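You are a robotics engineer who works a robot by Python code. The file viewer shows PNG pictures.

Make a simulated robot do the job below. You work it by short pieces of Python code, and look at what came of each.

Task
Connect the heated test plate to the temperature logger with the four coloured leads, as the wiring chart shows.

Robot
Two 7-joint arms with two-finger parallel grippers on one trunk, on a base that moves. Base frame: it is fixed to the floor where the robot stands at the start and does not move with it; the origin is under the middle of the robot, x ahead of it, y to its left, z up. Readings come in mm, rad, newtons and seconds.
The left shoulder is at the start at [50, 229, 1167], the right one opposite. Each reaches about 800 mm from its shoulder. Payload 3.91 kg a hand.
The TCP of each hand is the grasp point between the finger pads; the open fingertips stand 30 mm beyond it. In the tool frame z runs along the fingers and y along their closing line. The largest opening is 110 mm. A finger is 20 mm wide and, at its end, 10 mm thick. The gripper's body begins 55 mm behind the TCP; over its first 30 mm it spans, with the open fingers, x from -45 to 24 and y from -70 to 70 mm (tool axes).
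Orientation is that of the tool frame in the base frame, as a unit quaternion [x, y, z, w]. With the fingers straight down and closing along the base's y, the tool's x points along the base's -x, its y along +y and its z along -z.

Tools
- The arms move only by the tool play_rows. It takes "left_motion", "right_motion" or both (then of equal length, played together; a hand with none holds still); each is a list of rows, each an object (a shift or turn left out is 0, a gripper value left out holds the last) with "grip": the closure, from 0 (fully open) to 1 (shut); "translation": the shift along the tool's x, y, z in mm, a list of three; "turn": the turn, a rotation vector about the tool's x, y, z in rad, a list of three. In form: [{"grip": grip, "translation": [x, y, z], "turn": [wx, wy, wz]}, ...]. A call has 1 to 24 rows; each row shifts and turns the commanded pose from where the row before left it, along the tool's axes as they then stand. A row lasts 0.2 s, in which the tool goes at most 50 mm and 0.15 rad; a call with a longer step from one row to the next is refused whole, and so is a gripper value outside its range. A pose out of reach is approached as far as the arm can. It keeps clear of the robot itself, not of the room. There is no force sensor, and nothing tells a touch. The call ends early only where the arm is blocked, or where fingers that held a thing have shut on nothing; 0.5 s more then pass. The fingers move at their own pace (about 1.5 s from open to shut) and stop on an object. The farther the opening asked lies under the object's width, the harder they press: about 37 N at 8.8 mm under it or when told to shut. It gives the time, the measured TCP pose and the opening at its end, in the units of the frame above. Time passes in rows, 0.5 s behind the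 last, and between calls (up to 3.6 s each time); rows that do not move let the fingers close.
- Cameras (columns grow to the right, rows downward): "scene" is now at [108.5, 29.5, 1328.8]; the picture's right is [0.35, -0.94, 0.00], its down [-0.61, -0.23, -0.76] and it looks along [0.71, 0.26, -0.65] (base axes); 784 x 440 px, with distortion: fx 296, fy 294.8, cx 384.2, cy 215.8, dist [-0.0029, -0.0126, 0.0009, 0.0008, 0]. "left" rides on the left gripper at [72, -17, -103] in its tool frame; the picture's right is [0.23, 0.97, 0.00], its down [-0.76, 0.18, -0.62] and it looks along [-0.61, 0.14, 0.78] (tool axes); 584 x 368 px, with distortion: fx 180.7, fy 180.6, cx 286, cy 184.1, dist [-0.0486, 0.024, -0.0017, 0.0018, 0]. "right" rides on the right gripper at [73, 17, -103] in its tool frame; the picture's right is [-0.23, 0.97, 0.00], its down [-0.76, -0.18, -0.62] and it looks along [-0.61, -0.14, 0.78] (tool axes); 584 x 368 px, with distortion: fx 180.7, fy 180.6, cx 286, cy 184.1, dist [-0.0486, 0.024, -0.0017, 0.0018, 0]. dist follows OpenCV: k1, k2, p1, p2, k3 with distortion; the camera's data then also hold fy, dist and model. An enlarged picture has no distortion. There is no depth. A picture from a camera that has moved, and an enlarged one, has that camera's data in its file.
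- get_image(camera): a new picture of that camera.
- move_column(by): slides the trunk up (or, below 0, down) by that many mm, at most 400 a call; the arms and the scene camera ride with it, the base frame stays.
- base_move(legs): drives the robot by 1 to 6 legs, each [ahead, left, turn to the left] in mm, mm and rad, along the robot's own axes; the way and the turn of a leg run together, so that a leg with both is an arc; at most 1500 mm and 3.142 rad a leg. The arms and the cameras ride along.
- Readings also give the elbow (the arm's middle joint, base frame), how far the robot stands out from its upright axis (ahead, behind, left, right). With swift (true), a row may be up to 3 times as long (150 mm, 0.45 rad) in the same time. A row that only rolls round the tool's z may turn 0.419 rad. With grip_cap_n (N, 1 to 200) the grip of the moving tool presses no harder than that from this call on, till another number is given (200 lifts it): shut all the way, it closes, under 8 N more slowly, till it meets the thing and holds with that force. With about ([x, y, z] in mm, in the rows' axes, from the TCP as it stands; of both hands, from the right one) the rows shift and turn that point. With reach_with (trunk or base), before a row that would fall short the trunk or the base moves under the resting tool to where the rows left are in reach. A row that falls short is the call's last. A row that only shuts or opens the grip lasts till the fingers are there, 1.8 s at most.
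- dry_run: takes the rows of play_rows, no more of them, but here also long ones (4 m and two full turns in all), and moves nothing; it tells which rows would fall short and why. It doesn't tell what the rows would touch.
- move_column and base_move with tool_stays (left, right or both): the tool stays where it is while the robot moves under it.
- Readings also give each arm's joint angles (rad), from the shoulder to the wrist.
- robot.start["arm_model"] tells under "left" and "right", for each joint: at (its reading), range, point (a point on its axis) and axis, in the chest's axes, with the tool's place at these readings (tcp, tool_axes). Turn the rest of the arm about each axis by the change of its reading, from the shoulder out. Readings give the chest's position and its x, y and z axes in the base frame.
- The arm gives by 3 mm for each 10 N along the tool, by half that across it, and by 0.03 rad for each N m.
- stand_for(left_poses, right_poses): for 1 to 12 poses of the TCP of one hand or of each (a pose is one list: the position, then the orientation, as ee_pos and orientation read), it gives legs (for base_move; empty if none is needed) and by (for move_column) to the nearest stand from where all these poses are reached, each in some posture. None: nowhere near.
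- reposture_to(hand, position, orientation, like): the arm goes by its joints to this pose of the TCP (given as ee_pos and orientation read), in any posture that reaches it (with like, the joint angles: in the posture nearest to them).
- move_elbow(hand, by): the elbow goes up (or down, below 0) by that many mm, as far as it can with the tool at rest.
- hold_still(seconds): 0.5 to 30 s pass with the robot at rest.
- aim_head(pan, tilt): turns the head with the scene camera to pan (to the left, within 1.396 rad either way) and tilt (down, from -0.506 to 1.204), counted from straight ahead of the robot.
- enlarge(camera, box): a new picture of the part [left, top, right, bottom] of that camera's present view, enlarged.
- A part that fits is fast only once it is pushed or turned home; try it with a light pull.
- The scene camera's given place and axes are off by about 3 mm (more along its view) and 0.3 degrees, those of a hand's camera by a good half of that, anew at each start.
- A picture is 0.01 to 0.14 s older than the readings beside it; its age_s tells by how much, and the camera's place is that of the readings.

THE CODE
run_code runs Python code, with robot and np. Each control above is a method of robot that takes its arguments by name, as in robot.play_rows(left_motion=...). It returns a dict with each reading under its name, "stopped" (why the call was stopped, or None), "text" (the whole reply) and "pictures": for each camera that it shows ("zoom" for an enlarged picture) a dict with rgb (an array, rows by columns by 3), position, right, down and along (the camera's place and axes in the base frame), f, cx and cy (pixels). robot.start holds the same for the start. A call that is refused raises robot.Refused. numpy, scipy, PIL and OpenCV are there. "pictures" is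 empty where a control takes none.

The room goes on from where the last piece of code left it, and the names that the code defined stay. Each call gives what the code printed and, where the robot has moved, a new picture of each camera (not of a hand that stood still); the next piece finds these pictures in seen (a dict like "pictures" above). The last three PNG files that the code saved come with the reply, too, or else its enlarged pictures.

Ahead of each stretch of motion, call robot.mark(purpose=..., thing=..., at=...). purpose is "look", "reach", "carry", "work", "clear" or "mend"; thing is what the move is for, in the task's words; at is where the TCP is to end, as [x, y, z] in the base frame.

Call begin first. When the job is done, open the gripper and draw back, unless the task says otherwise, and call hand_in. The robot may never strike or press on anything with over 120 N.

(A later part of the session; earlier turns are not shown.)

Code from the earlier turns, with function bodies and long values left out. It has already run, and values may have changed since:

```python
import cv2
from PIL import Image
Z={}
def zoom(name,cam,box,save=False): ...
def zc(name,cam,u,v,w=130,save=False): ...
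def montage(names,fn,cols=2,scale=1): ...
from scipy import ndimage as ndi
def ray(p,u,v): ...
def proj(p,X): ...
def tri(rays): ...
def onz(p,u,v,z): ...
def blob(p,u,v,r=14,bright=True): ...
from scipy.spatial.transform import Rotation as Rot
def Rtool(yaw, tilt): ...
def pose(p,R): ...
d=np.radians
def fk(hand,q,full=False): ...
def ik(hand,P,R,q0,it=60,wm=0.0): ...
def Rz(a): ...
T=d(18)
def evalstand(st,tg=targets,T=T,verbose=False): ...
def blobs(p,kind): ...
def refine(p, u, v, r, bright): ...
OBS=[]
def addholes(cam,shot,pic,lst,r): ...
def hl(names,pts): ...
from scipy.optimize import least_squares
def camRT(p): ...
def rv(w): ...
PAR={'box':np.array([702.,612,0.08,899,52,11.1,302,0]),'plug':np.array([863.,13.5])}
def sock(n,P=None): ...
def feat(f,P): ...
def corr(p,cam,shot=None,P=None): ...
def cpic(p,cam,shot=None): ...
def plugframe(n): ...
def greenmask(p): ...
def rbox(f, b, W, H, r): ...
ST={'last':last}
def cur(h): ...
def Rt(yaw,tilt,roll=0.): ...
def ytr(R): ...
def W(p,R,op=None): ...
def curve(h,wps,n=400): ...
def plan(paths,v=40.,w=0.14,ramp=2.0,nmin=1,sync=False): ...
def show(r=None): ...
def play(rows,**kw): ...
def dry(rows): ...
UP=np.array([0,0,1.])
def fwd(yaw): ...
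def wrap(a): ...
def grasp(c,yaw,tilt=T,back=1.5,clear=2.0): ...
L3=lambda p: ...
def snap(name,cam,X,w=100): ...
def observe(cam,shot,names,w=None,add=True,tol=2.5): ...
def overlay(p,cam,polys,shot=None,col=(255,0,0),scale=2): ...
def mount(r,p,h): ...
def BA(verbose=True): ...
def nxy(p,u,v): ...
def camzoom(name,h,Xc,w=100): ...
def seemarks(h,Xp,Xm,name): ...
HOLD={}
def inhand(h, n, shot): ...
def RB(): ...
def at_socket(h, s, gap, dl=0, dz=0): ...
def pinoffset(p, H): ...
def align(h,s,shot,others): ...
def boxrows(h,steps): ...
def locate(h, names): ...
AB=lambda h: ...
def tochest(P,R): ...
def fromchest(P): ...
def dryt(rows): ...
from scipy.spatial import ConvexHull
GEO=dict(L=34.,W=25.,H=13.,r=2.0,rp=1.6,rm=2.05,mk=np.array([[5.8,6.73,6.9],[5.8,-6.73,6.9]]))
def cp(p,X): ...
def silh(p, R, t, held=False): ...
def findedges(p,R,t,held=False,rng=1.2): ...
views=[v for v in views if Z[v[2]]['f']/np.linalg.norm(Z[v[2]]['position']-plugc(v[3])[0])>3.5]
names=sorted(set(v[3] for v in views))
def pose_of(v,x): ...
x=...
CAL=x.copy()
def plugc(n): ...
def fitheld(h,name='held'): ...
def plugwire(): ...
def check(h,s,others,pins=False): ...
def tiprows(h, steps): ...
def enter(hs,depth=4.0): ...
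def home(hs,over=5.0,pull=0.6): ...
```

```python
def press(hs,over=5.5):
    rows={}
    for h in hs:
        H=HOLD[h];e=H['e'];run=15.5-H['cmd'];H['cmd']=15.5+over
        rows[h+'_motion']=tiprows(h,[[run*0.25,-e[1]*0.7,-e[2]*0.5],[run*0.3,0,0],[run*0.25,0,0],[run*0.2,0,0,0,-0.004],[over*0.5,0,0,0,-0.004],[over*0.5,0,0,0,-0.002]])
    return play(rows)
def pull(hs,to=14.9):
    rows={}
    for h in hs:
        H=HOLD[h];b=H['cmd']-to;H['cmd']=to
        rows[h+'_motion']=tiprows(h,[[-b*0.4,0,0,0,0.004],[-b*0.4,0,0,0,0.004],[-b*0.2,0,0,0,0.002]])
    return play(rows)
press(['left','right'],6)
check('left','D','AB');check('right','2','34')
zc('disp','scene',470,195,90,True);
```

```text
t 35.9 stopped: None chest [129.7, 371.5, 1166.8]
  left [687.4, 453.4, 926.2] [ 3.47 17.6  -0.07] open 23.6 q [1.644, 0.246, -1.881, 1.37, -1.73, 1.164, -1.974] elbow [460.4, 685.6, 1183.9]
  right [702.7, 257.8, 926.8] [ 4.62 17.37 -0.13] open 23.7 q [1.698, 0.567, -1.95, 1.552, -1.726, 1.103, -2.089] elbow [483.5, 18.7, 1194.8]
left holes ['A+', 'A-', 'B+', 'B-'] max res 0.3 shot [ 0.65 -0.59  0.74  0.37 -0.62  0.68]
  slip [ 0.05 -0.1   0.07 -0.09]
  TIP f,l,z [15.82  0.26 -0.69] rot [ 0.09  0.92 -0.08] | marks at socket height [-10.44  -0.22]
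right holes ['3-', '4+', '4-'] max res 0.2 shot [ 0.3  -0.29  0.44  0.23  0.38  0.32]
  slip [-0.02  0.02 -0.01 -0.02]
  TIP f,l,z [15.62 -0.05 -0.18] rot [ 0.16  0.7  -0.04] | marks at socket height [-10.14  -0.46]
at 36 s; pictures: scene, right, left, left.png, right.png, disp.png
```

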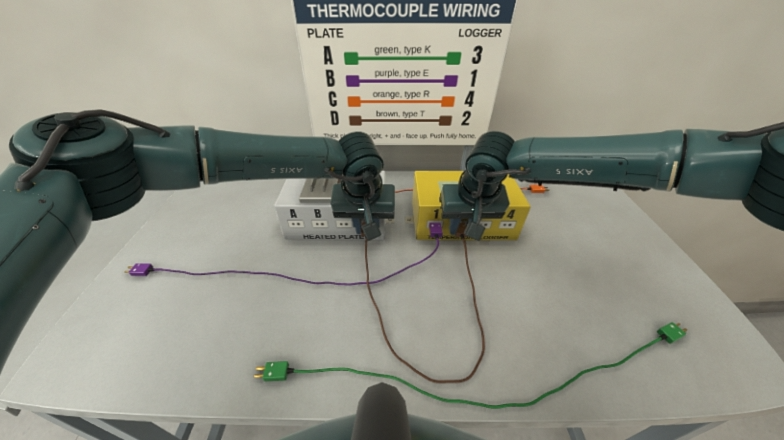

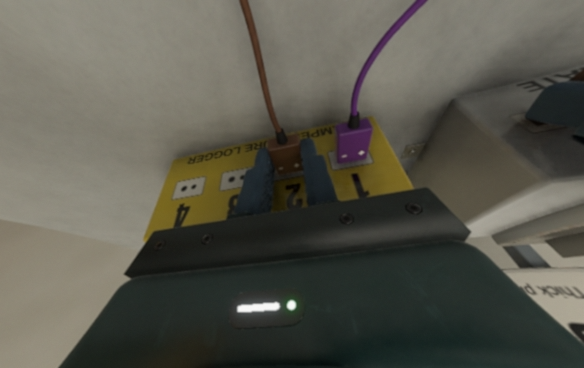

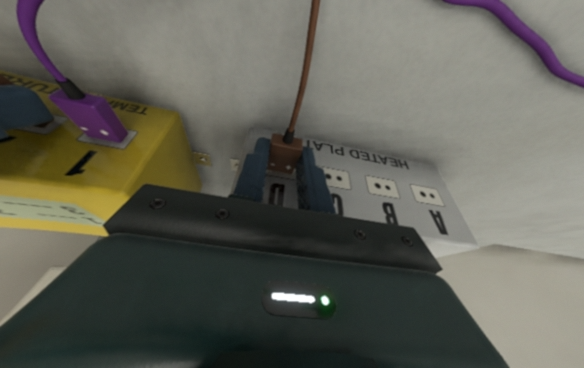

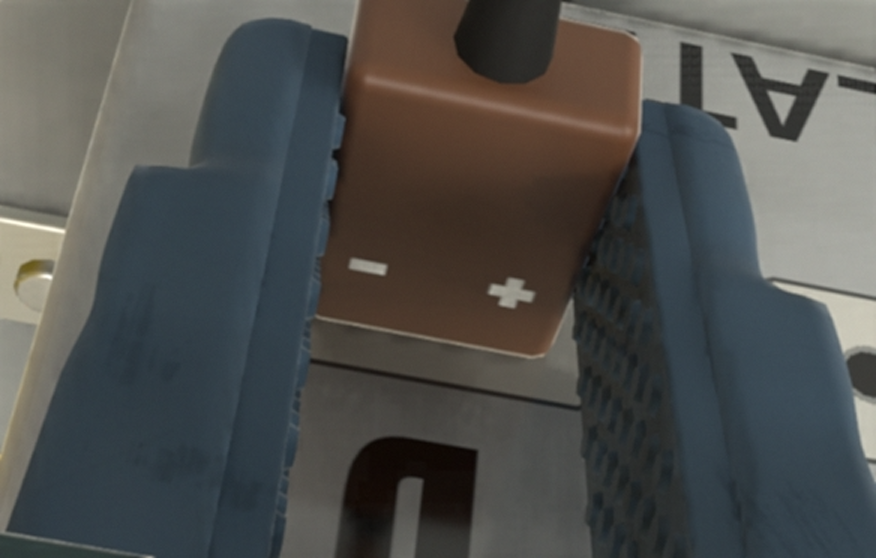

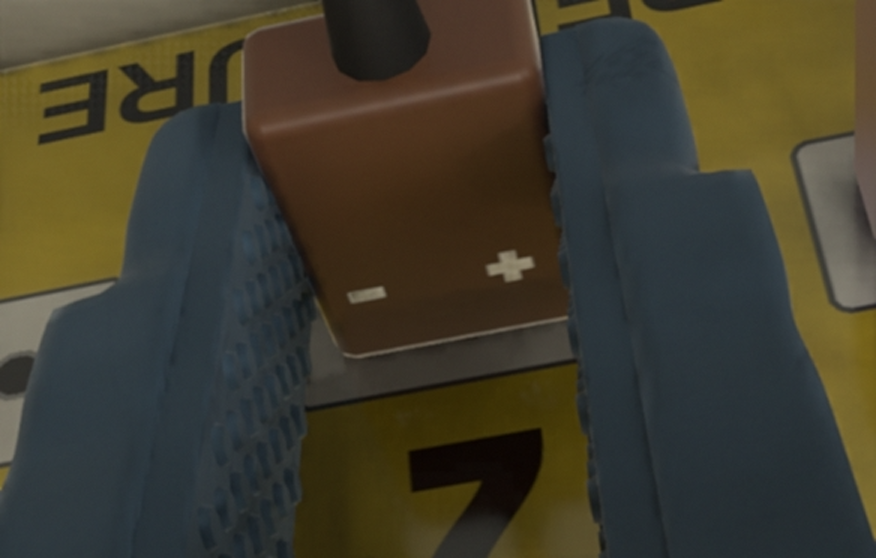

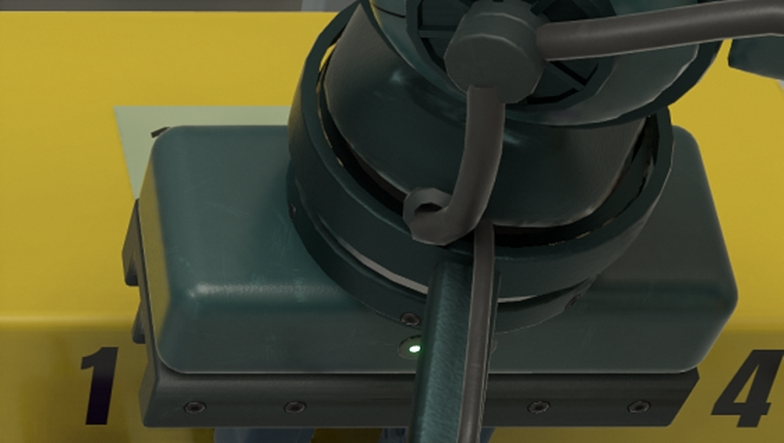

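```python
pull(['left','right'])
check('left','D','AB');check('right','2','34')
ims=observe('scene',12,['gL','pL','A','B'],add=False)
zc('gS_12','scene',672,332,80)
montage(ims[:2]+['gS_12'],'m.png')
```

```text
t 37.0 stopped: None chest [132.4, 371.2, 1166.7]
  left [687.2, 453.5, 925.8] [ 3.45 18.07 -0.2 ] open 23.6 q [1.649, 0.255, -1.885, 1.393, -1.744, 1.159, -1.953] elbow [460.8, 689.5, 1187.3]
  right [702.6, 257.8, 926.6] [ 4.52 17.74 -0.01] open 23.7 q [1.702, 0.574, -1.951, 1.569, -1.738, 1.1, -2.073] elbow [484.3, 17.3, 1195.8]
left holes ['A+', 'A-', 'B+', 'B-'] max res 0.4 shot [-0.39  0.81  0.56 -0.57 -0.76  1.85]
  slip [ 0.03 -0.11  0.05 -0.1 ]
  TIP f,l,z [15.44 -0.04 -0.43] rot [-0.04  0.46 -0.13] | marks at socket height [-10.84  -0.49]
right holes ['3-', '4+', '4-'] max res 0.4 shot [-0.1  -0.16  0.25  0.24 -0.01  1.16]
  slip [-0.02  0.02 -0.02 -0.02]
  TIP f,l,z [15.53  0.02 -0.08] rot [ 0.23  0.28 -0.05] | marks at socket height [-10.39  -0.38]
gL+ [ 0.28 -0.12]; gL- [ 0.89 -0.19]; pL+ [-0.28  0.04]; pL- [-0.28  0.05]; A+ [-0.16  0.02]; A- [-0.11  0.02]; B+ [-0.15  0.08]; B- [-0.11  0.07];
at 37 s; pictures: scene, left.png, right.png, m.png
```

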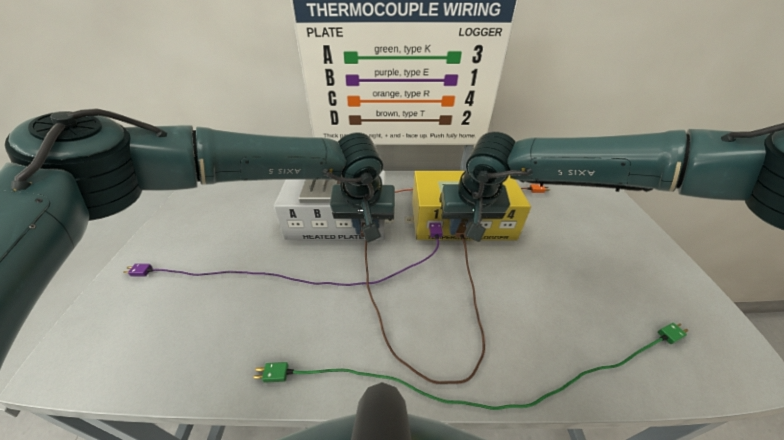

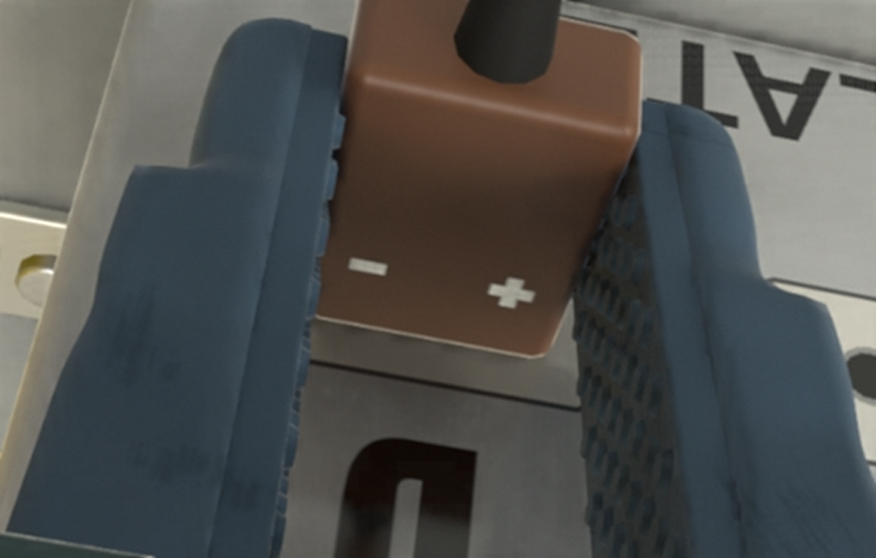

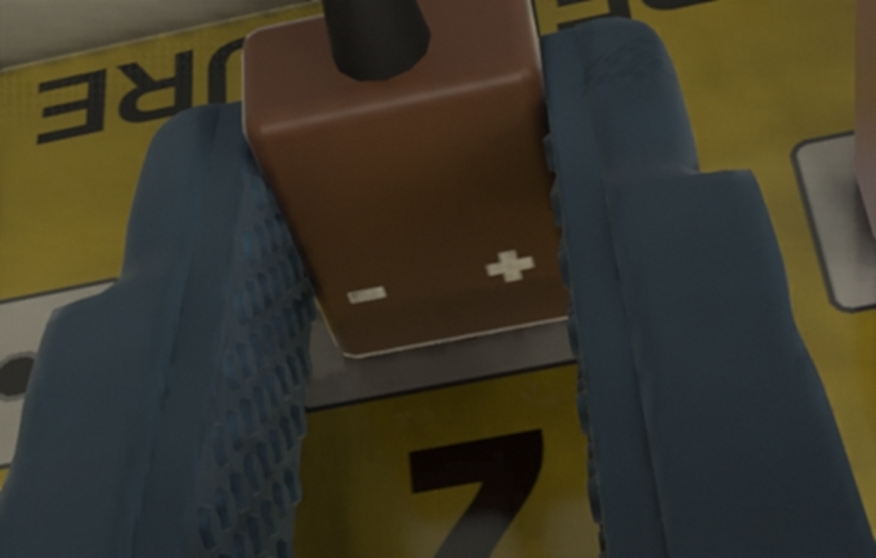

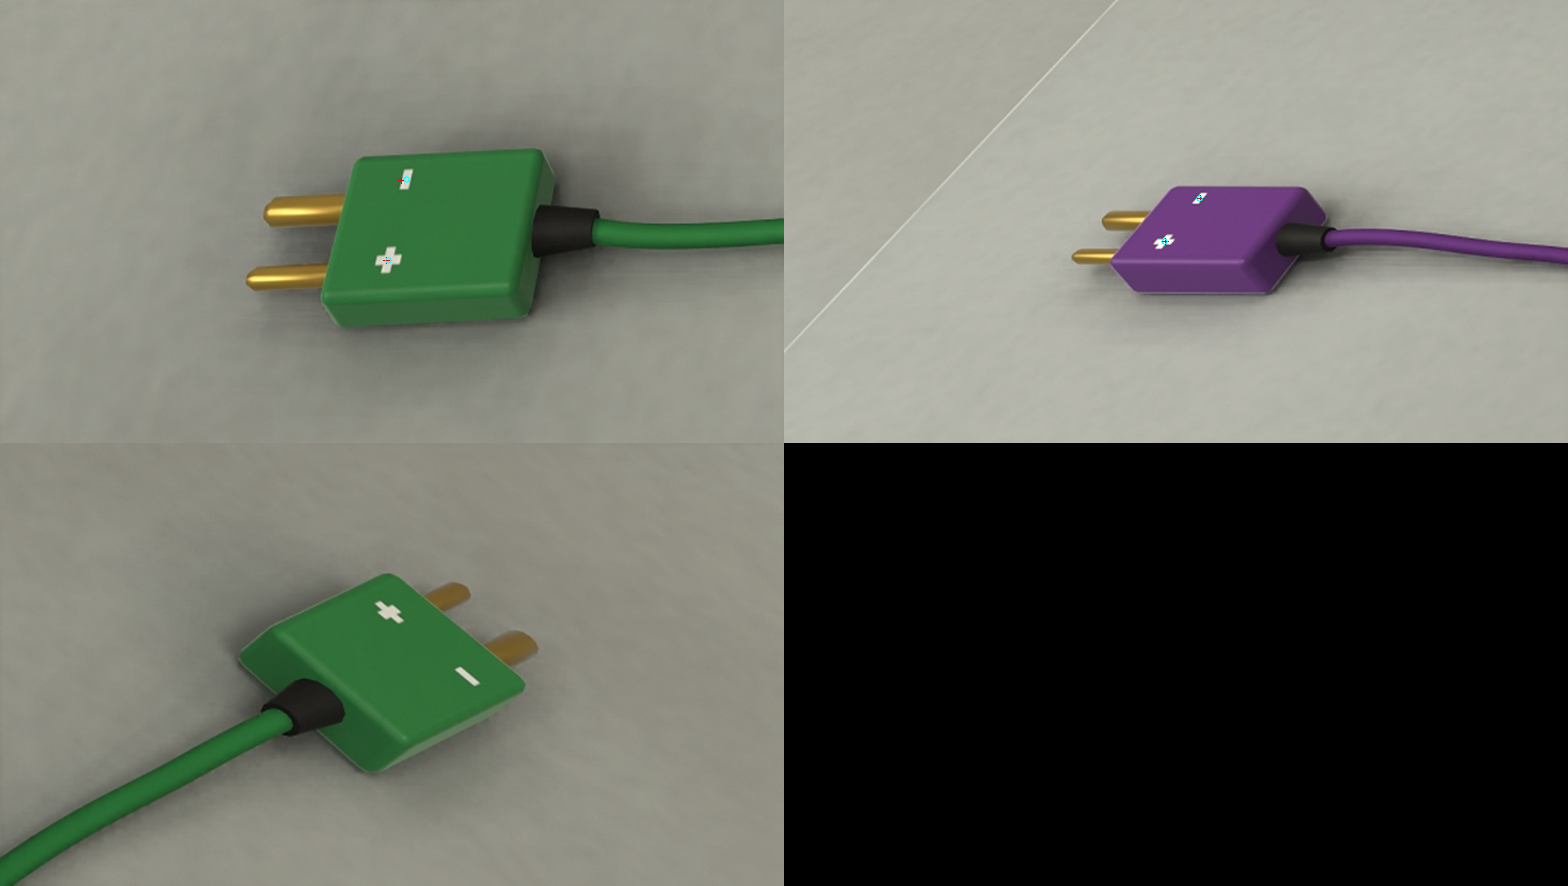

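```python
def newplug(n,pic,cam,shot,uvp,uvm,r=22):
    q=cpic(Z[pic],cam,shot);X=[]
    for s,(u,v) in zip('+-',(uvp,uvm)):
        o=refine(Z[pic],u,v,r,True);X.append(onz(q,o[0],o[1],PAR['plug'][0]));OBS.append((cam,shot,pic,n+s,o[0],o[1]))
    m=(X[0]+X[1])/2;v=X[0]-X[1];PAR['P_'+n]=np.array([m[0],m[1],wrap(np.arctan2(v[1],v[0])-np.pi/2)]);print(n,m,np.degrees(PAR['P_'+n][2]),np.linalg.norm(v))
observe('scene',12,['pL','A','B'])
newplug('gS','gS_12','scene',12,(389,169),(467,233))
robot.mark(purpose="clear",thing="brown lead's plugs",at=L3(cur('left')[0]))
play({'left_motion':[{'grip':1-35/110}],'right_motion':[{'grip':1-35/110}]})
Pl,Rl=cur('left');Pr,Rr=cur('right')
gr,Rgr=grasp(*plugc('gS'));gl,Rgl=grasp(*plugc('pL'))
rows=plan({'left':[W(Pl-55*Rl[:,2],Rl),W(np.array([640,600,995]),Rt(d(18),T)),W(np.array([620,775,990]),Rt(d(45),T))],
 'right':[W(Pr-55*Rr[:,2],Rr),W(np.array([600,80,995]),Rt(d(-28),T)),W(gr+UP*85,Rgr),W(gr+UP*45,Rgr)]},v=42)
dryt(rows)
robot.mark(purpose="reach",thing="purple lead's plate-end plug (left hand), green lead's logger-end plug (right hand)",at=L3(gl))
play(rows)
p=snap('oL_13','left',np.array([887,690,860.]),90);Image.fromarray(p['rgb']).save('a.png')
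zoom('front','scene',[270,150,550,307],True);
```

```text
pL+ [-0.28  0.04]; pL- [-0.28  0.05]; A+ [-0.16  0.02]; A- [-0.12  0.02]; B+ [-0.15  0.08]; B- [-0.11  0.07]; 
gS [532.23 -86.83 862.74] -64.11313050440144 13.455606426526522
t 37.6 stopped: None chest [131.9, 371.2, 1166.7]
  left [686.7, 453.1, 926.7] [ 3.34 18.07 -0.18] open 35.0 q [1.651, 0.255, -1.883, 1.396, -1.744, 1.161, -1.951] elbow [462.5, 688.8, 1185.9]
  right [702.1, 258.7, 927.9] [ 4.52 18.19 -0.03] open 34.8 q [1.703, 0.578, -1.951, 1.576, -1.749, 1.096, -2.066] elbow [478.7, 18.7, 1196.1]
13 every row is in reach ['every row is in reach']
t 40.6 stopped: None chest [132.2, 371.3, 1167.3]
  left [620.6, 775.5, 990.2] [44.86 18.01 -0.09] open 35.0 q [1.88, 1.018, -1.972, 1.688, -1.74, 1.347, -1.756] elbow [314.8, 870.5, 1215.9]
  right [524.8, -73.5, 930.2] [-64.84  17.84  -0.4 ] open 34.8 q [1.861, 1.59, -2.049, 2.058, -1.976, 1.459, -1.407] elbow [240.8, -160.4, 1161.6]
at 41 s; pictures: scene, right, left, a.png, front.png
```

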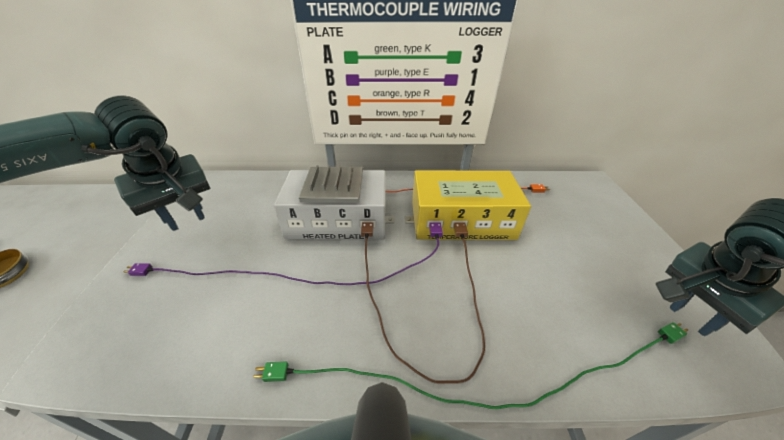

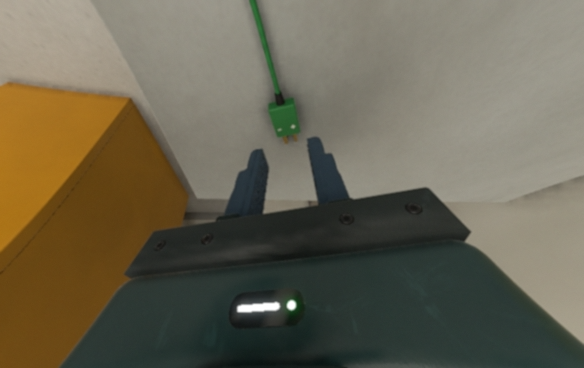

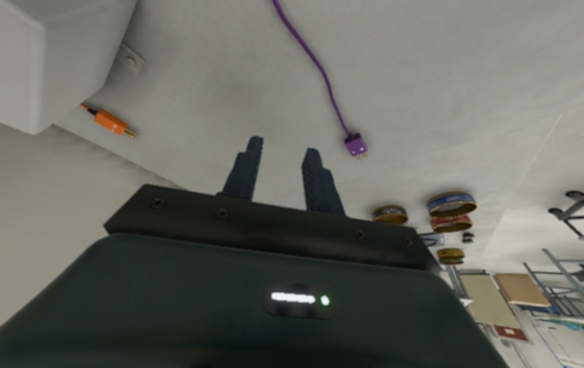

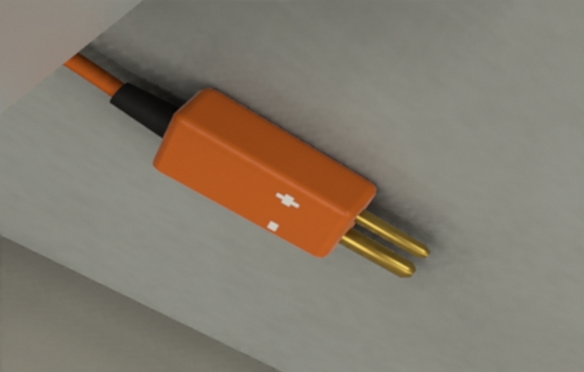

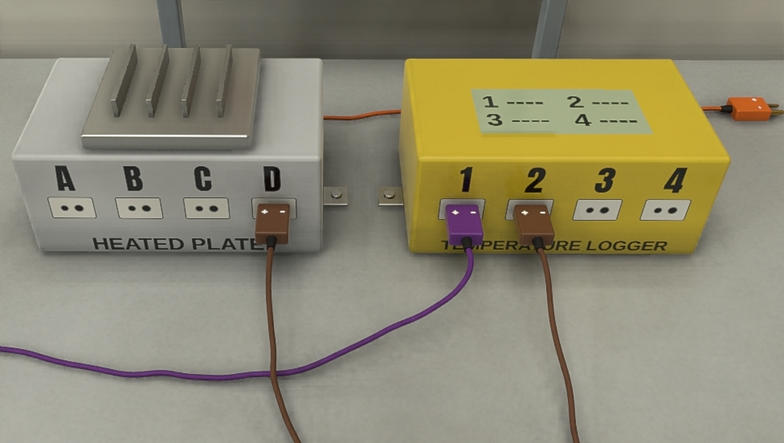

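```python
LF13=seen['left'];Z['front13']=Z['front']
observe('left',13,['pL']);observe('right',13,['gS'])
newplug('oL','oL_13','left',13,(288,201),(273,226),15);BA(False)
def tobox(X): return RB().T@(np.array(X)-sock('A'))+[0,0,50]
def frombox(v): return sock('A')+RB()@(np.array(v,float)-[0,0,50])
print('oL',tobox(plugc('oL')[0]),np.degrees(plugc('oL')[1]),'oR',tobox(plugc('oR')[0]),np.degrees(plugc('oR')[1]))
gl,Rgl=grasp(*plugc('pL'),clear=2.5)
rows=plan({'left':[W(gl+UP*70,Rgl),W(gl+UP*28,Rgl),W(gl,Rgl)]},v=24,ramp=2.5);dryt(rows)
robot.mark(purpose="reach",thing="purple lead, plate-end plug",at=L3(gl))
play(rows);print(gl)
ims=observe('left',14,['pL']);BA(False);montage(ims,'m.png',1)
```

```text
pL+ [ 0.62 -0.07]; pL- [ 0.57 -0.04]; 
gS+ [-0.29 -0.13]; gS- [-0.35 -0.1 ]; 
oL [894.91 692.5  862.74] 94.92647641329691 13.45534147855182
rms 0.51 bad []
oL [197.41  60.19   6.3 ] 94.12846641464824 oR [ 197.65 -609.78    6.3 ] -85.8558720146619
11 every row is in reach ['every row is in reach']
t 43.1 stopped: None chest [132.2, 371.3, 1167.1]
  left [587.8, 900.2, 883.6] [94.06 18.3  -0.24] open 35.0 q [1.663, 1.038, -2.054, 1.356, -1.752, 1.286, -1.197] elbow [311.7, 875.6, 1171.8]
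  right [524.8, -73.2, 930.2] [-64.68  17.83  -0.42] open 34.8 q [1.862, 1.59, -2.049, 2.059, -1.976, 1.459, -1.407] elbow [240.8, -160.4, 1161.6]
[587.73 899.18 883.47]
pL+ [ 1.19 -0.28]; pL- [ 1.28 -0.26]; 
rms 0.51 bad []
at 43 s; pictures: scene, left, m.png
```

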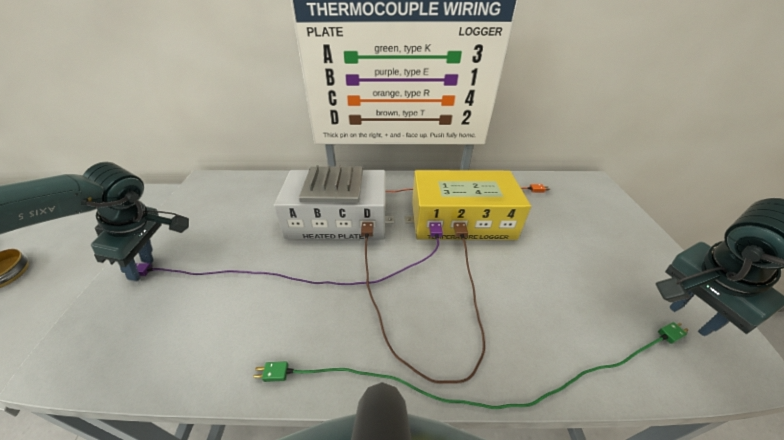

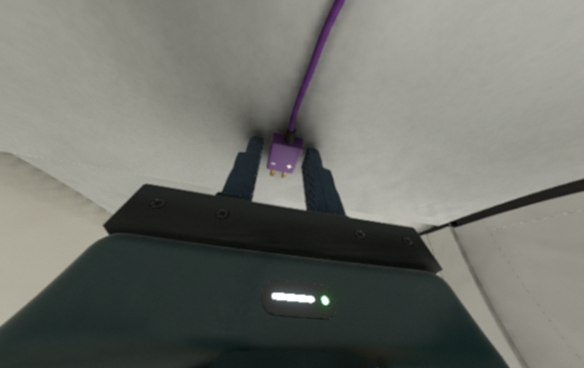

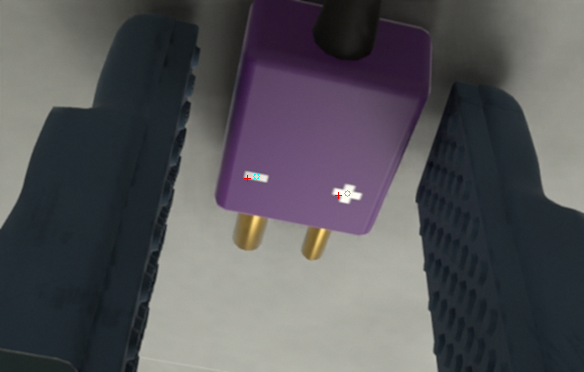

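```python
play({'left_motion':[{'grip':1.0}]})
inhand('left','pL',14)
assert 22<ST['last']['left_grip_width']<26
Pl,Rl=cur('left')
rows=plan({'left':[W(Pl+UP*65+[8,-25,0],Rl),W(at_socket('left','B',65,90,30)[0],Rt(d(25),T)),W(*at_socket('left','B',45,0,5)),W(*at_socket('left','B',8))]},v=38);dryt(rows)
robot.mark(purpose="carry",thing="purple lead's plug to plate socket B",at=L3(at_socket('left','B',8)[0]))
play(rows)
check('left','B','ABC',True)
```

```text
t 43.9 stopped: None chest [132.2, 371.3, 1167.1]
  left [587.8, 900.1, 883.7] [94.06 18.3  -0.24] open 23.8 q [1.663, 1.038, -2.053, 1.356, -1.754, 1.286, -1.197] elbow [311.7, 875.6, 1171.8]
  right [524.8, -73.2, 930.2] [-64.68  17.83  -0.42] open 34.8 q [1.862, 1.59, -2.049, 2.059, -1.976, 1.459, -1.407] elbow [240.8, -160.4, 1161.6]
pL sep 13.432630075261827 yaw marks/hand 94.64625414629815 94.06315414437938 centre in tool [-0.45 -0.65 29.63] in cam [ -2.87 -25.1  150.85]
15 every row is in reach ['every row is in reach']
t 47.6 stopped: None chest [133.2, 371.5, 1167.7]
  left [657.4, 555.8, 926.9] [ 4.16 18.3  -0.09] open 23.8 q [1.7, 0.569, -1.939, 1.651, -1.785, 1.119, -1.988] elbow [417.9, 776.3, 1196.1]
  right [524.8, -73.1, 930.3] [-64.68  17.83  -0.42] open 34.8 q [1.861, 1.59, -2.051, 2.058, -1.977, 1.457, -1.407] elbow [240.0, -166.6, 1161.7]
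left holes ['B+', 'B-', 'C+', 'C-'] max res 0.5 shot [ 0.01  0.07 -0.14 -0.07  0.04  0.17]
  slip [ 0.07 -0.04  0.05  0.03] fit [ 0.06 -0.02  0.24  0.4   0.53  0.33] n 69
  TIP f,l,z [-7.07  0.39 -0.82] rot [0.27 0.6  0.29] | marks at socket height [-33.67  -0.28]
at 48 s; pictures: scene, left, left.png
```

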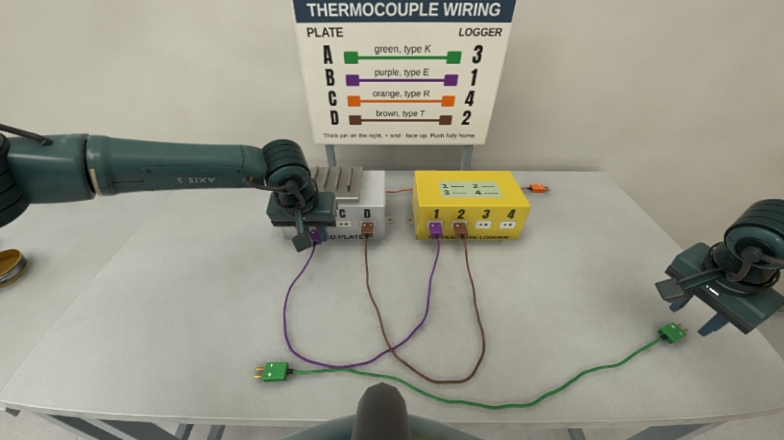

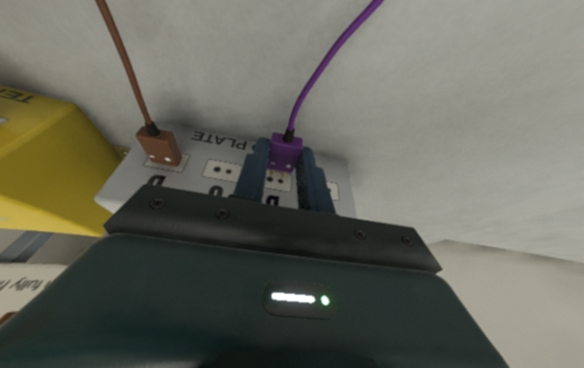

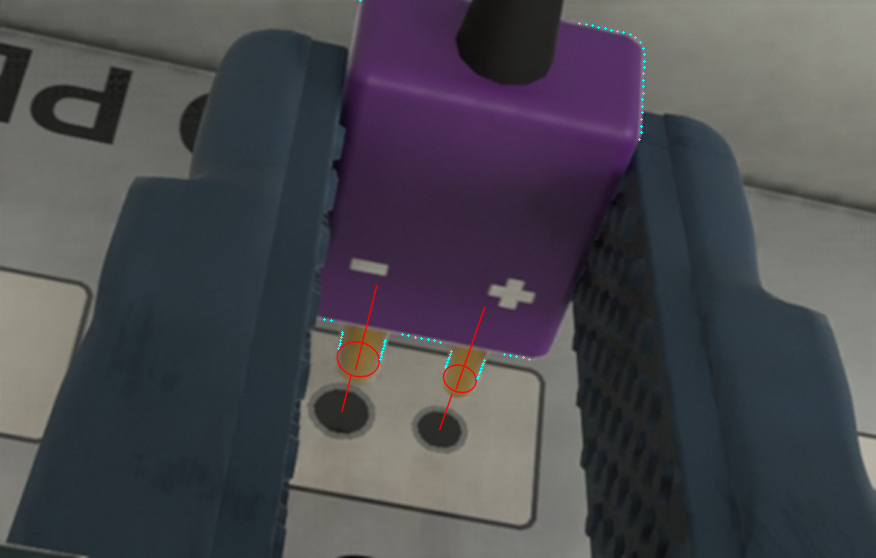

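```python
def seat(spec,over=5.5):
    hs=list(spec)
    for h in hs: HOLD[h]['e'][2]+=0.25 if h=='left' else 0.05
    enter(hs)
    for h in hs: check(h,*spec[h])
    if not all(HOLD[h]['e'][0]>2.6 for h in hs): print('NOT ENTERED');return
    press(hs,over)
    for h in hs: check(h,*spec[h])
    if not all(HOLD[h]['e'][0]>15.1 for h in hs): print('NOT HOME');return
    pull(hs,15.0)
    for h in hs: check(h,*spec[h])
robot.mark(purpose="work",thing="purple lead's plug into plate socket B",at=L3(at_socket('left','B',-15.5)[0]))
seat({'left':('B','AC')})
```

```text
t 49.0 stopped: None chest [133.4, 371.5, 1167.7]
  left [667.7, 557.4, 926.4] [ 4.19 18.28 -0.67] open 23.8 q [1.691, 0.559, -1.93, 1.607, -1.77, 1.107, -2.023] elbow [420.3, 776.7, 1192.7]
  right [524.9, -73.2, 930.1] [-64.68  17.83  -0.42] open 34.8 q [1.861, 1.59, -2.051, 2.058, -1.977, 1.457, -1.407] elbow [240.0, -166.6, 1161.7]
left holes ['A+', 'C+', 'C-'] max res 0.2 shot [-0.13  0.25 -0.54 -0.28 -0.13  1.16]
  slip [ 0.06 -0.04  0.04  0.03]
  TIP f,l,z [ 3.33  0.26 -0.24] rot [-0.3   0.45  0.21] | marks at socket height [-22.66  -0.25]
t 50.5 stopped: None chest [132.2, 371.1, 1167.9]
  left [679.9, 558.1, 926.5] [ 3.87 18.06 -0.5 ] open 23.8 q [1.681, 0.532, -1.922, 1.541, -1.747, 1.107, -2.073] elbow [424.2, 766.4, 1191.6]
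  right [524.3, -73.1, 930.7] [-64.83  17.93  -0.34] open 34.8 q [1.861, 1.59, -2.051, 2.058, -1.977, 1.457, -1.407] elbow [240.0, -166.6, 1161.7]
left holes ['A+', 'C+', 'C-'] max res 0.3 shot [ 0.09  0.03 -0.48 -0.16 -0.13  1.61]
  slip [ 0.06 -0.04  0.04  0.02]
  TIP f,l,z [15.38  0.25 -0.33] rot [-0.07  0.62  0.06] | marks at socket height [-10.62  -0.21]
t 51.1 stopped: None chest [131.8, 369.9, 1166.2]
  left [679.8, 558.1, 926.4] [ 4.   18.42 -0.42] open 23.8 q [1.682, 0.539, -1.922, 1.553, -1.754, 1.105, -2.066] elbow [425.4, 768.4, 1193.1]
  right [525.1, -73.4, 930.0] [-64.83  17.93  -0.34] open 34.8 q [1.861, 1.59, -2.051, 2.058, -1.977, 1.457, -1.407] elbow [240.0, -166.6, 1161.7]
left holes ['A+', 'C+', 'C-'] max res 0.6 shot [ 1.1  -0.21  1.66 -0.07  0.68  0.8 ]
  slip [ 0.05 -0.04  0.03  0.02]
  TIP f,l,z [15.31  0.22 -0.24] rot [-0.12  0.48 -0.02] | marks at socket height [-10.68  -0.21]
at 51 s; pictures: scene, left, left.png
```

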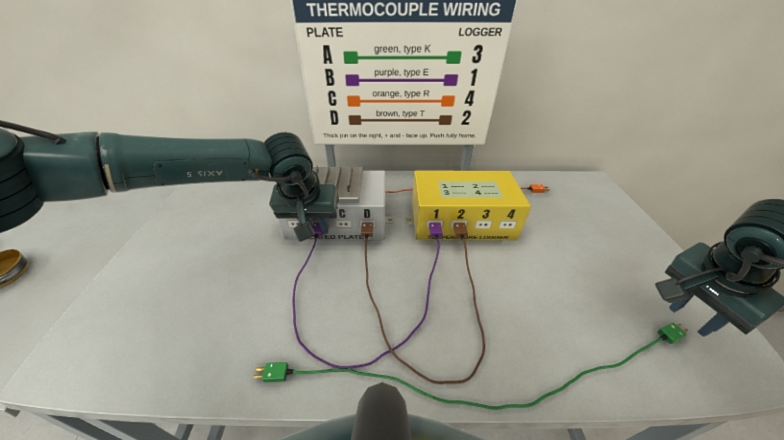

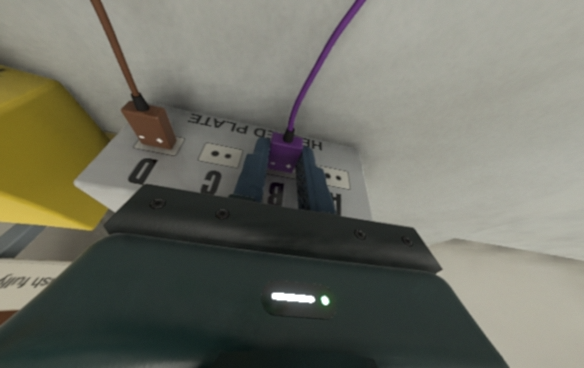

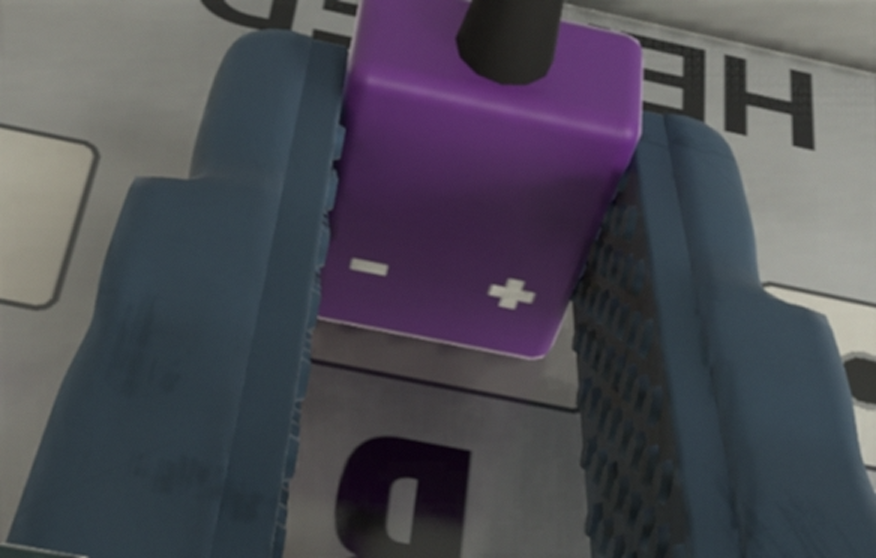

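```python
ims=observe('scene',15,['gL'],add=False)
observe('scene',15,['3','4']);observe('right',15,['gS'],add=False)
q=cpic(Z['gL_scene_15'],'scene');uv=proj(q,[feat('gL+',PAR),feat('gL-',PAR)])
newplug('gM','gL_scene_15','scene',15,uv[0],uv[1],28)
zc('tmp','scene',330,360,180,True)
gl,Rgl=grasp(*plugc('gM'),clear=2.5);Pl,Rl=cur('left')
rows=plan({'left':[W(Pl-55*Rl[:,2],Rl),W(np.array([545,565,990]),Rt(d(55),T)),W(gl+UP*75,Rgl),W(gl+UP*30,Rgl)]});dryt(rows)
```

```text
gL+ [ 0.35 -0.18]; gL- [ 1.01 -0.24]; 
3+ [-0.15  0.05]; 3- [-0.12  0.03]; 4+ [-0.11  0.12]; 4- [-0.09  0.11]; 
gS+ [-0.28 -0.08]; gS- [-0.34 -0.05]; 
gM [417.35 567.21 862.61] 98.00808060874438 13.47154040860423
15 every row is in reach ['every row is in reach']
at 51 s; pictures: scene, tmp.png
```

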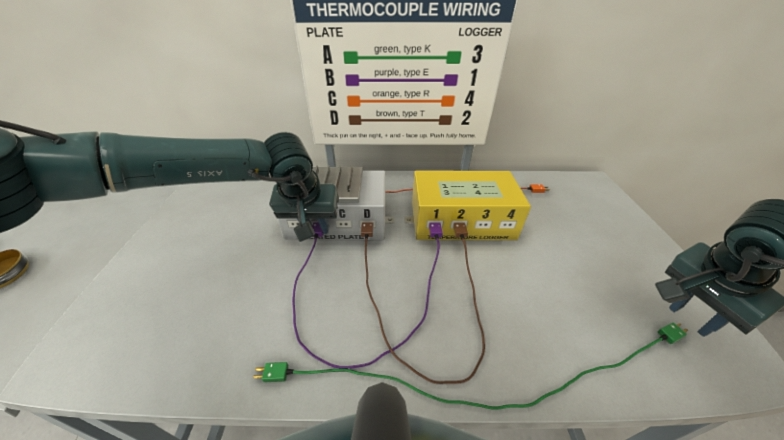

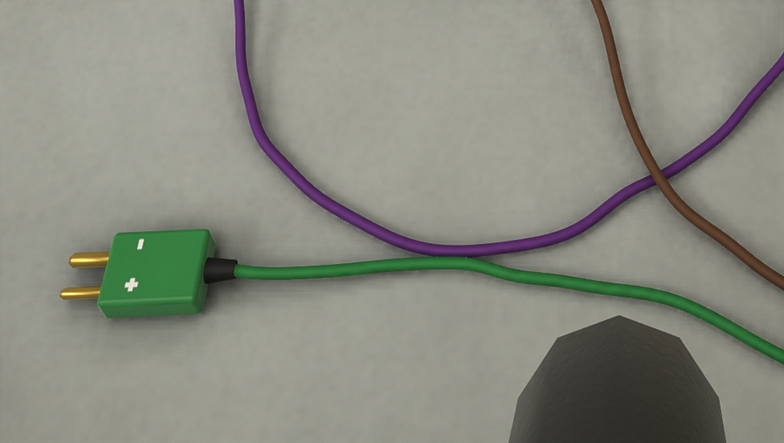

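```python
robot.mark(purpose="clear",thing="purple lead's plug in socket B",at=L3(cur('left')[0]))
play({'left_motion':[{'grip':1-35/110}]})
BA(False)
gl,Rgl=grasp(*plugc('gM'),clear=2.5);gr,Rgr=grasp(*plugc('gS'),clear=2.5);Pl,Rl=cur('left')
rows=plan({'left':[W(Pl-55*Rl[:,2],Rl),W(np.array([545,565,990]),Rt(d(55),T)),W(gl+UP*75,Rgl),W(gl+UP*30,Rgl)]})
robot.mark(purpose="reach",thing="green lead's two plugs",at=L3(gl))
play(rows)
observe('left',16,['gM']);BA(False)
gl,Rgl=grasp(*plugc('gM'),clear=2.5)
play(plan({'left':[W(gl+UP*16,Rgl),W(gl,Rgl)],'right':[W(gr+UP*22,Rgr),W(gr,Rgr)]},v=18));print(gl,gr)
ims=observe('left',17,['gM'])+observe('right',17,['gS']);BA(False);montage(ims,'m.png')
```

```text
t 51.7 stopped: None chest [131.3, 370.1, 1166.3]
  left [679.5, 559.6, 929.5] [ 4.41 18.41 -0.72] open 35.0 q [1.684, 0.539, -1.92, 1.553, -1.754, 1.108, -2.059] elbow [422.8, 766.8, 1190.0]
  right [524.9, -73.1, 930.2] [-64.83  17.93  -0.34] open 34.8 q [1.861, 1.59, -2.051, 2.058, -1.977, 1.456, -1.407] elbow [240.0, -166.6, 1161.7]
rms 0.5 bad []
t 55.2 stopped: None chest [132.6, 370.7, 1168.9]
  left [418.6, 550.5, 910.2] [96.95 18.5  -0.23] open 35.0 q [1.712, 0.548, -2.005, 2.26, -1.656, 1.534, 0.169] elbow [420.9, 773.9, 1196.4]
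  right [524.8, -73.1, 930.2] [-64.83  17.93  -0.34] open 34.8 q [1.859, 1.59, -2.053, 2.058, -1.977, 1.454, -1.405] elbow [241.2, -161.3, 1162.4]
gM+ [-0.74  0.45]; gM- [-0.68  0.49]; 
rms 0.5 bad []
t 56.6 stopped: None chest [132.6, 370.7, 1168.9]
  left [418.8, 548.4, 885.4] [97.04 18.09 -0.14] open 35.0 q [1.653, 0.534, -2.044, 2.232, -1.731, 1.499, 0.18] elbow [426.6, 768.2, 1182.1]
  right [526.6, -71.0, 881.8] [-64.92  18.11   0.06] open 34.8 q [1.749, 1.539, -2.115, 2.021, -2.054, 1.304, -1.321] elbow [255.8, -157.0, 1162.1]
[419.06 550.2  883.5 ] [525.67 -71.44 883.42]
gM+ [-0.41  0.24]; gM- [-0.42  0.25]; 
gS+ [0.14 0.68]; gS- [0.14 0.63]; 
rms 0.5 bad []
at 57 s; pictures: scene, right, left, m.png
```

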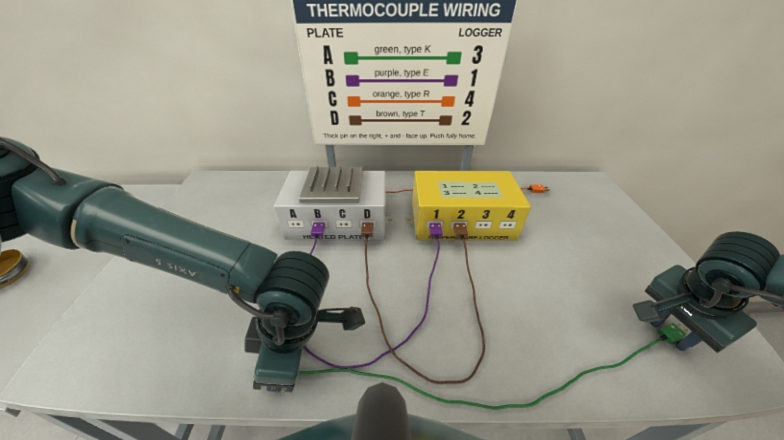

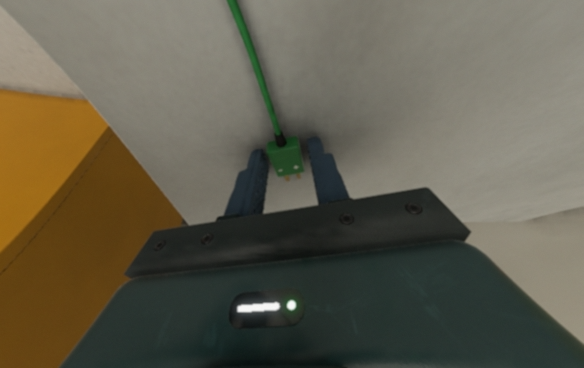

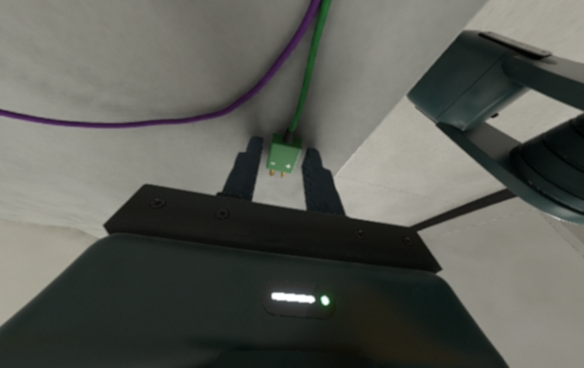

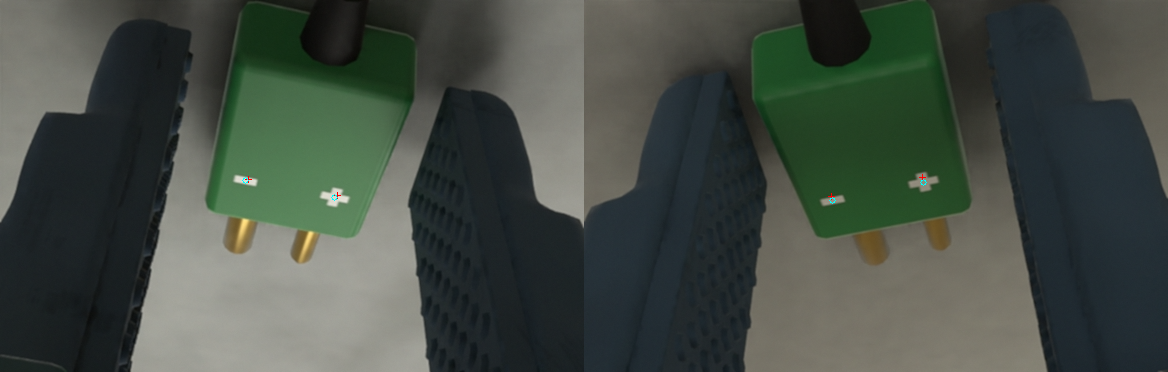

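```python
play({'left_motion':[{'grip':1.0}],'right_motion':[{'grip':1.0}]})
inhand('left','gM',17);inhand('right','gS',17)
assert 22<ST['last']['left_grip_width']<26 and 22<ST['last']['right_grip_width']<26
Pl,Rl=cur('left');Pr,Rr=cur('right')
paths={'left':[W(Pl+UP*140+[0,0,0],Rl),W(np.array([520,620,1025]),Rt(d(55),T)),W(*at_socket('left','A',50,8,12)),W(*at_socket('left','A',8))],
'right':[W(Pr+UP*140+[-50,5,0],Rr),W(np.array([575,75,1025]),Rt(d(-38),T)),W(*at_socket('right','3',50,-10,12)),W(*at_socket('right','3',8))]}
rows=plan(paths,v=36,sync=True);dryt(rows)
X=ST['poses'];print([round(np.linalg.norm(a[:3]+Rt(*a[3:6])@(HOLD['left']['tt']+HOLD['left']['Rt']@[-28,0,0])-b[:3]-Rt(*b[3:6])@(HOLD['right']['tt']+HOLD['right']['Rt']@[-28,0,0]))) for a,b in zip(X['left'],X['right'])])
assert 'every row is in reach' in robot.dry_run(**rows)
robot.mark(purpose="carry",thing="green lead to plate socket A and logger socket 3",at=L3(at_socket('left','A',8)[0]))
play(rows)
check('left','A','AC',True);check('right','3','34',True)
```

```text
t 57.2 stopped: None chest [132.6, 370.6, 1168.9]
  left [418.9, 548.3, 885.4] [97.52 17.92 -0.2 ] open 23.9 q [1.651, 0.534, -2.042, 2.231, -1.73, 1.499, 0.185] elbow [426.6, 768.2, 1182.1]
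  right [526.7, -71.0, 881.9] [-64.92  18.11   0.06] open 24.2 q [1.749, 1.539, -2.115, 2.021, -2.054, 1.302, -1.323] elbow [255.8, -157.0, 1162.1]
gM sep 13.47109290477629 yaw marks/hand 97.80953532885815 97.5200333300087 centre in tool [-3.22 -1.22 32.09] in cam [ -3.29 -25.43 154.35]
gS sep 13.449123226305499 yaw marks/hand -64.22416818977824 -64.92402114267685 centre in tool [-2.26 -0.71 28.13] in cam [  0.85 -21.81 150.39]
17 every row is in reach ['every row is in reach']
[597, 596, 594, 589, 581, 570, 558, 546, 533, 520, 505, 490, 475, 459, 441, 421, 408, 404]
t 61.0 stopped: None chest [131.8, 370.5, 1169.4]
  left [650.5, 609.1, 925.5] [ 4.28 17.49 -0.08] open 23.9 q [1.676, 0.719, -1.906, 1.689, -1.794, 1.127, -2.103] elbow [392.0, 810.0, 1186.0]
  right [681.7, 206.7, 925.4] [ 4.13 17.84 -0.3 ] open 24.2 q [1.686, 0.756, -1.925, 1.712, -1.808, 1.121, -2.094] elbow [453.0, -32.8, 1187.6]
left holes ['A+', 'C+', 'C-'] max res 0.2 shot [ 0.94  0.91 -0.15 -0.5   0.48 -0.13]
  slip [ 0.1  -0.08  0.08 -0.03] fit [ 0.11 -0.05 -0.01  0.38  0.35  0.05] n 73
  TIP f,l,z [-7.97  2.28 -2.92] rot [0.2  0.71 0.59] | marks at socket height [-36.92   1.18]
right holes ['3+', '3-'] max res 0.4 shot [ 0.57  1.19  0.27 -0.64  0.36 -0.07]
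  slip [-0.03  0.02 -0.08 -0.04] fit [-0.03  0.12  0.39  0.02 -4.66  0.61] n 77
  TIP f,l,z [-7.45  2.15  1.96] rot [-0.19 -4.49  0.51] | marks at socket height [-34.26   1.58]
at 61 s; pictures: scene, right, left, left.png, right.png
```

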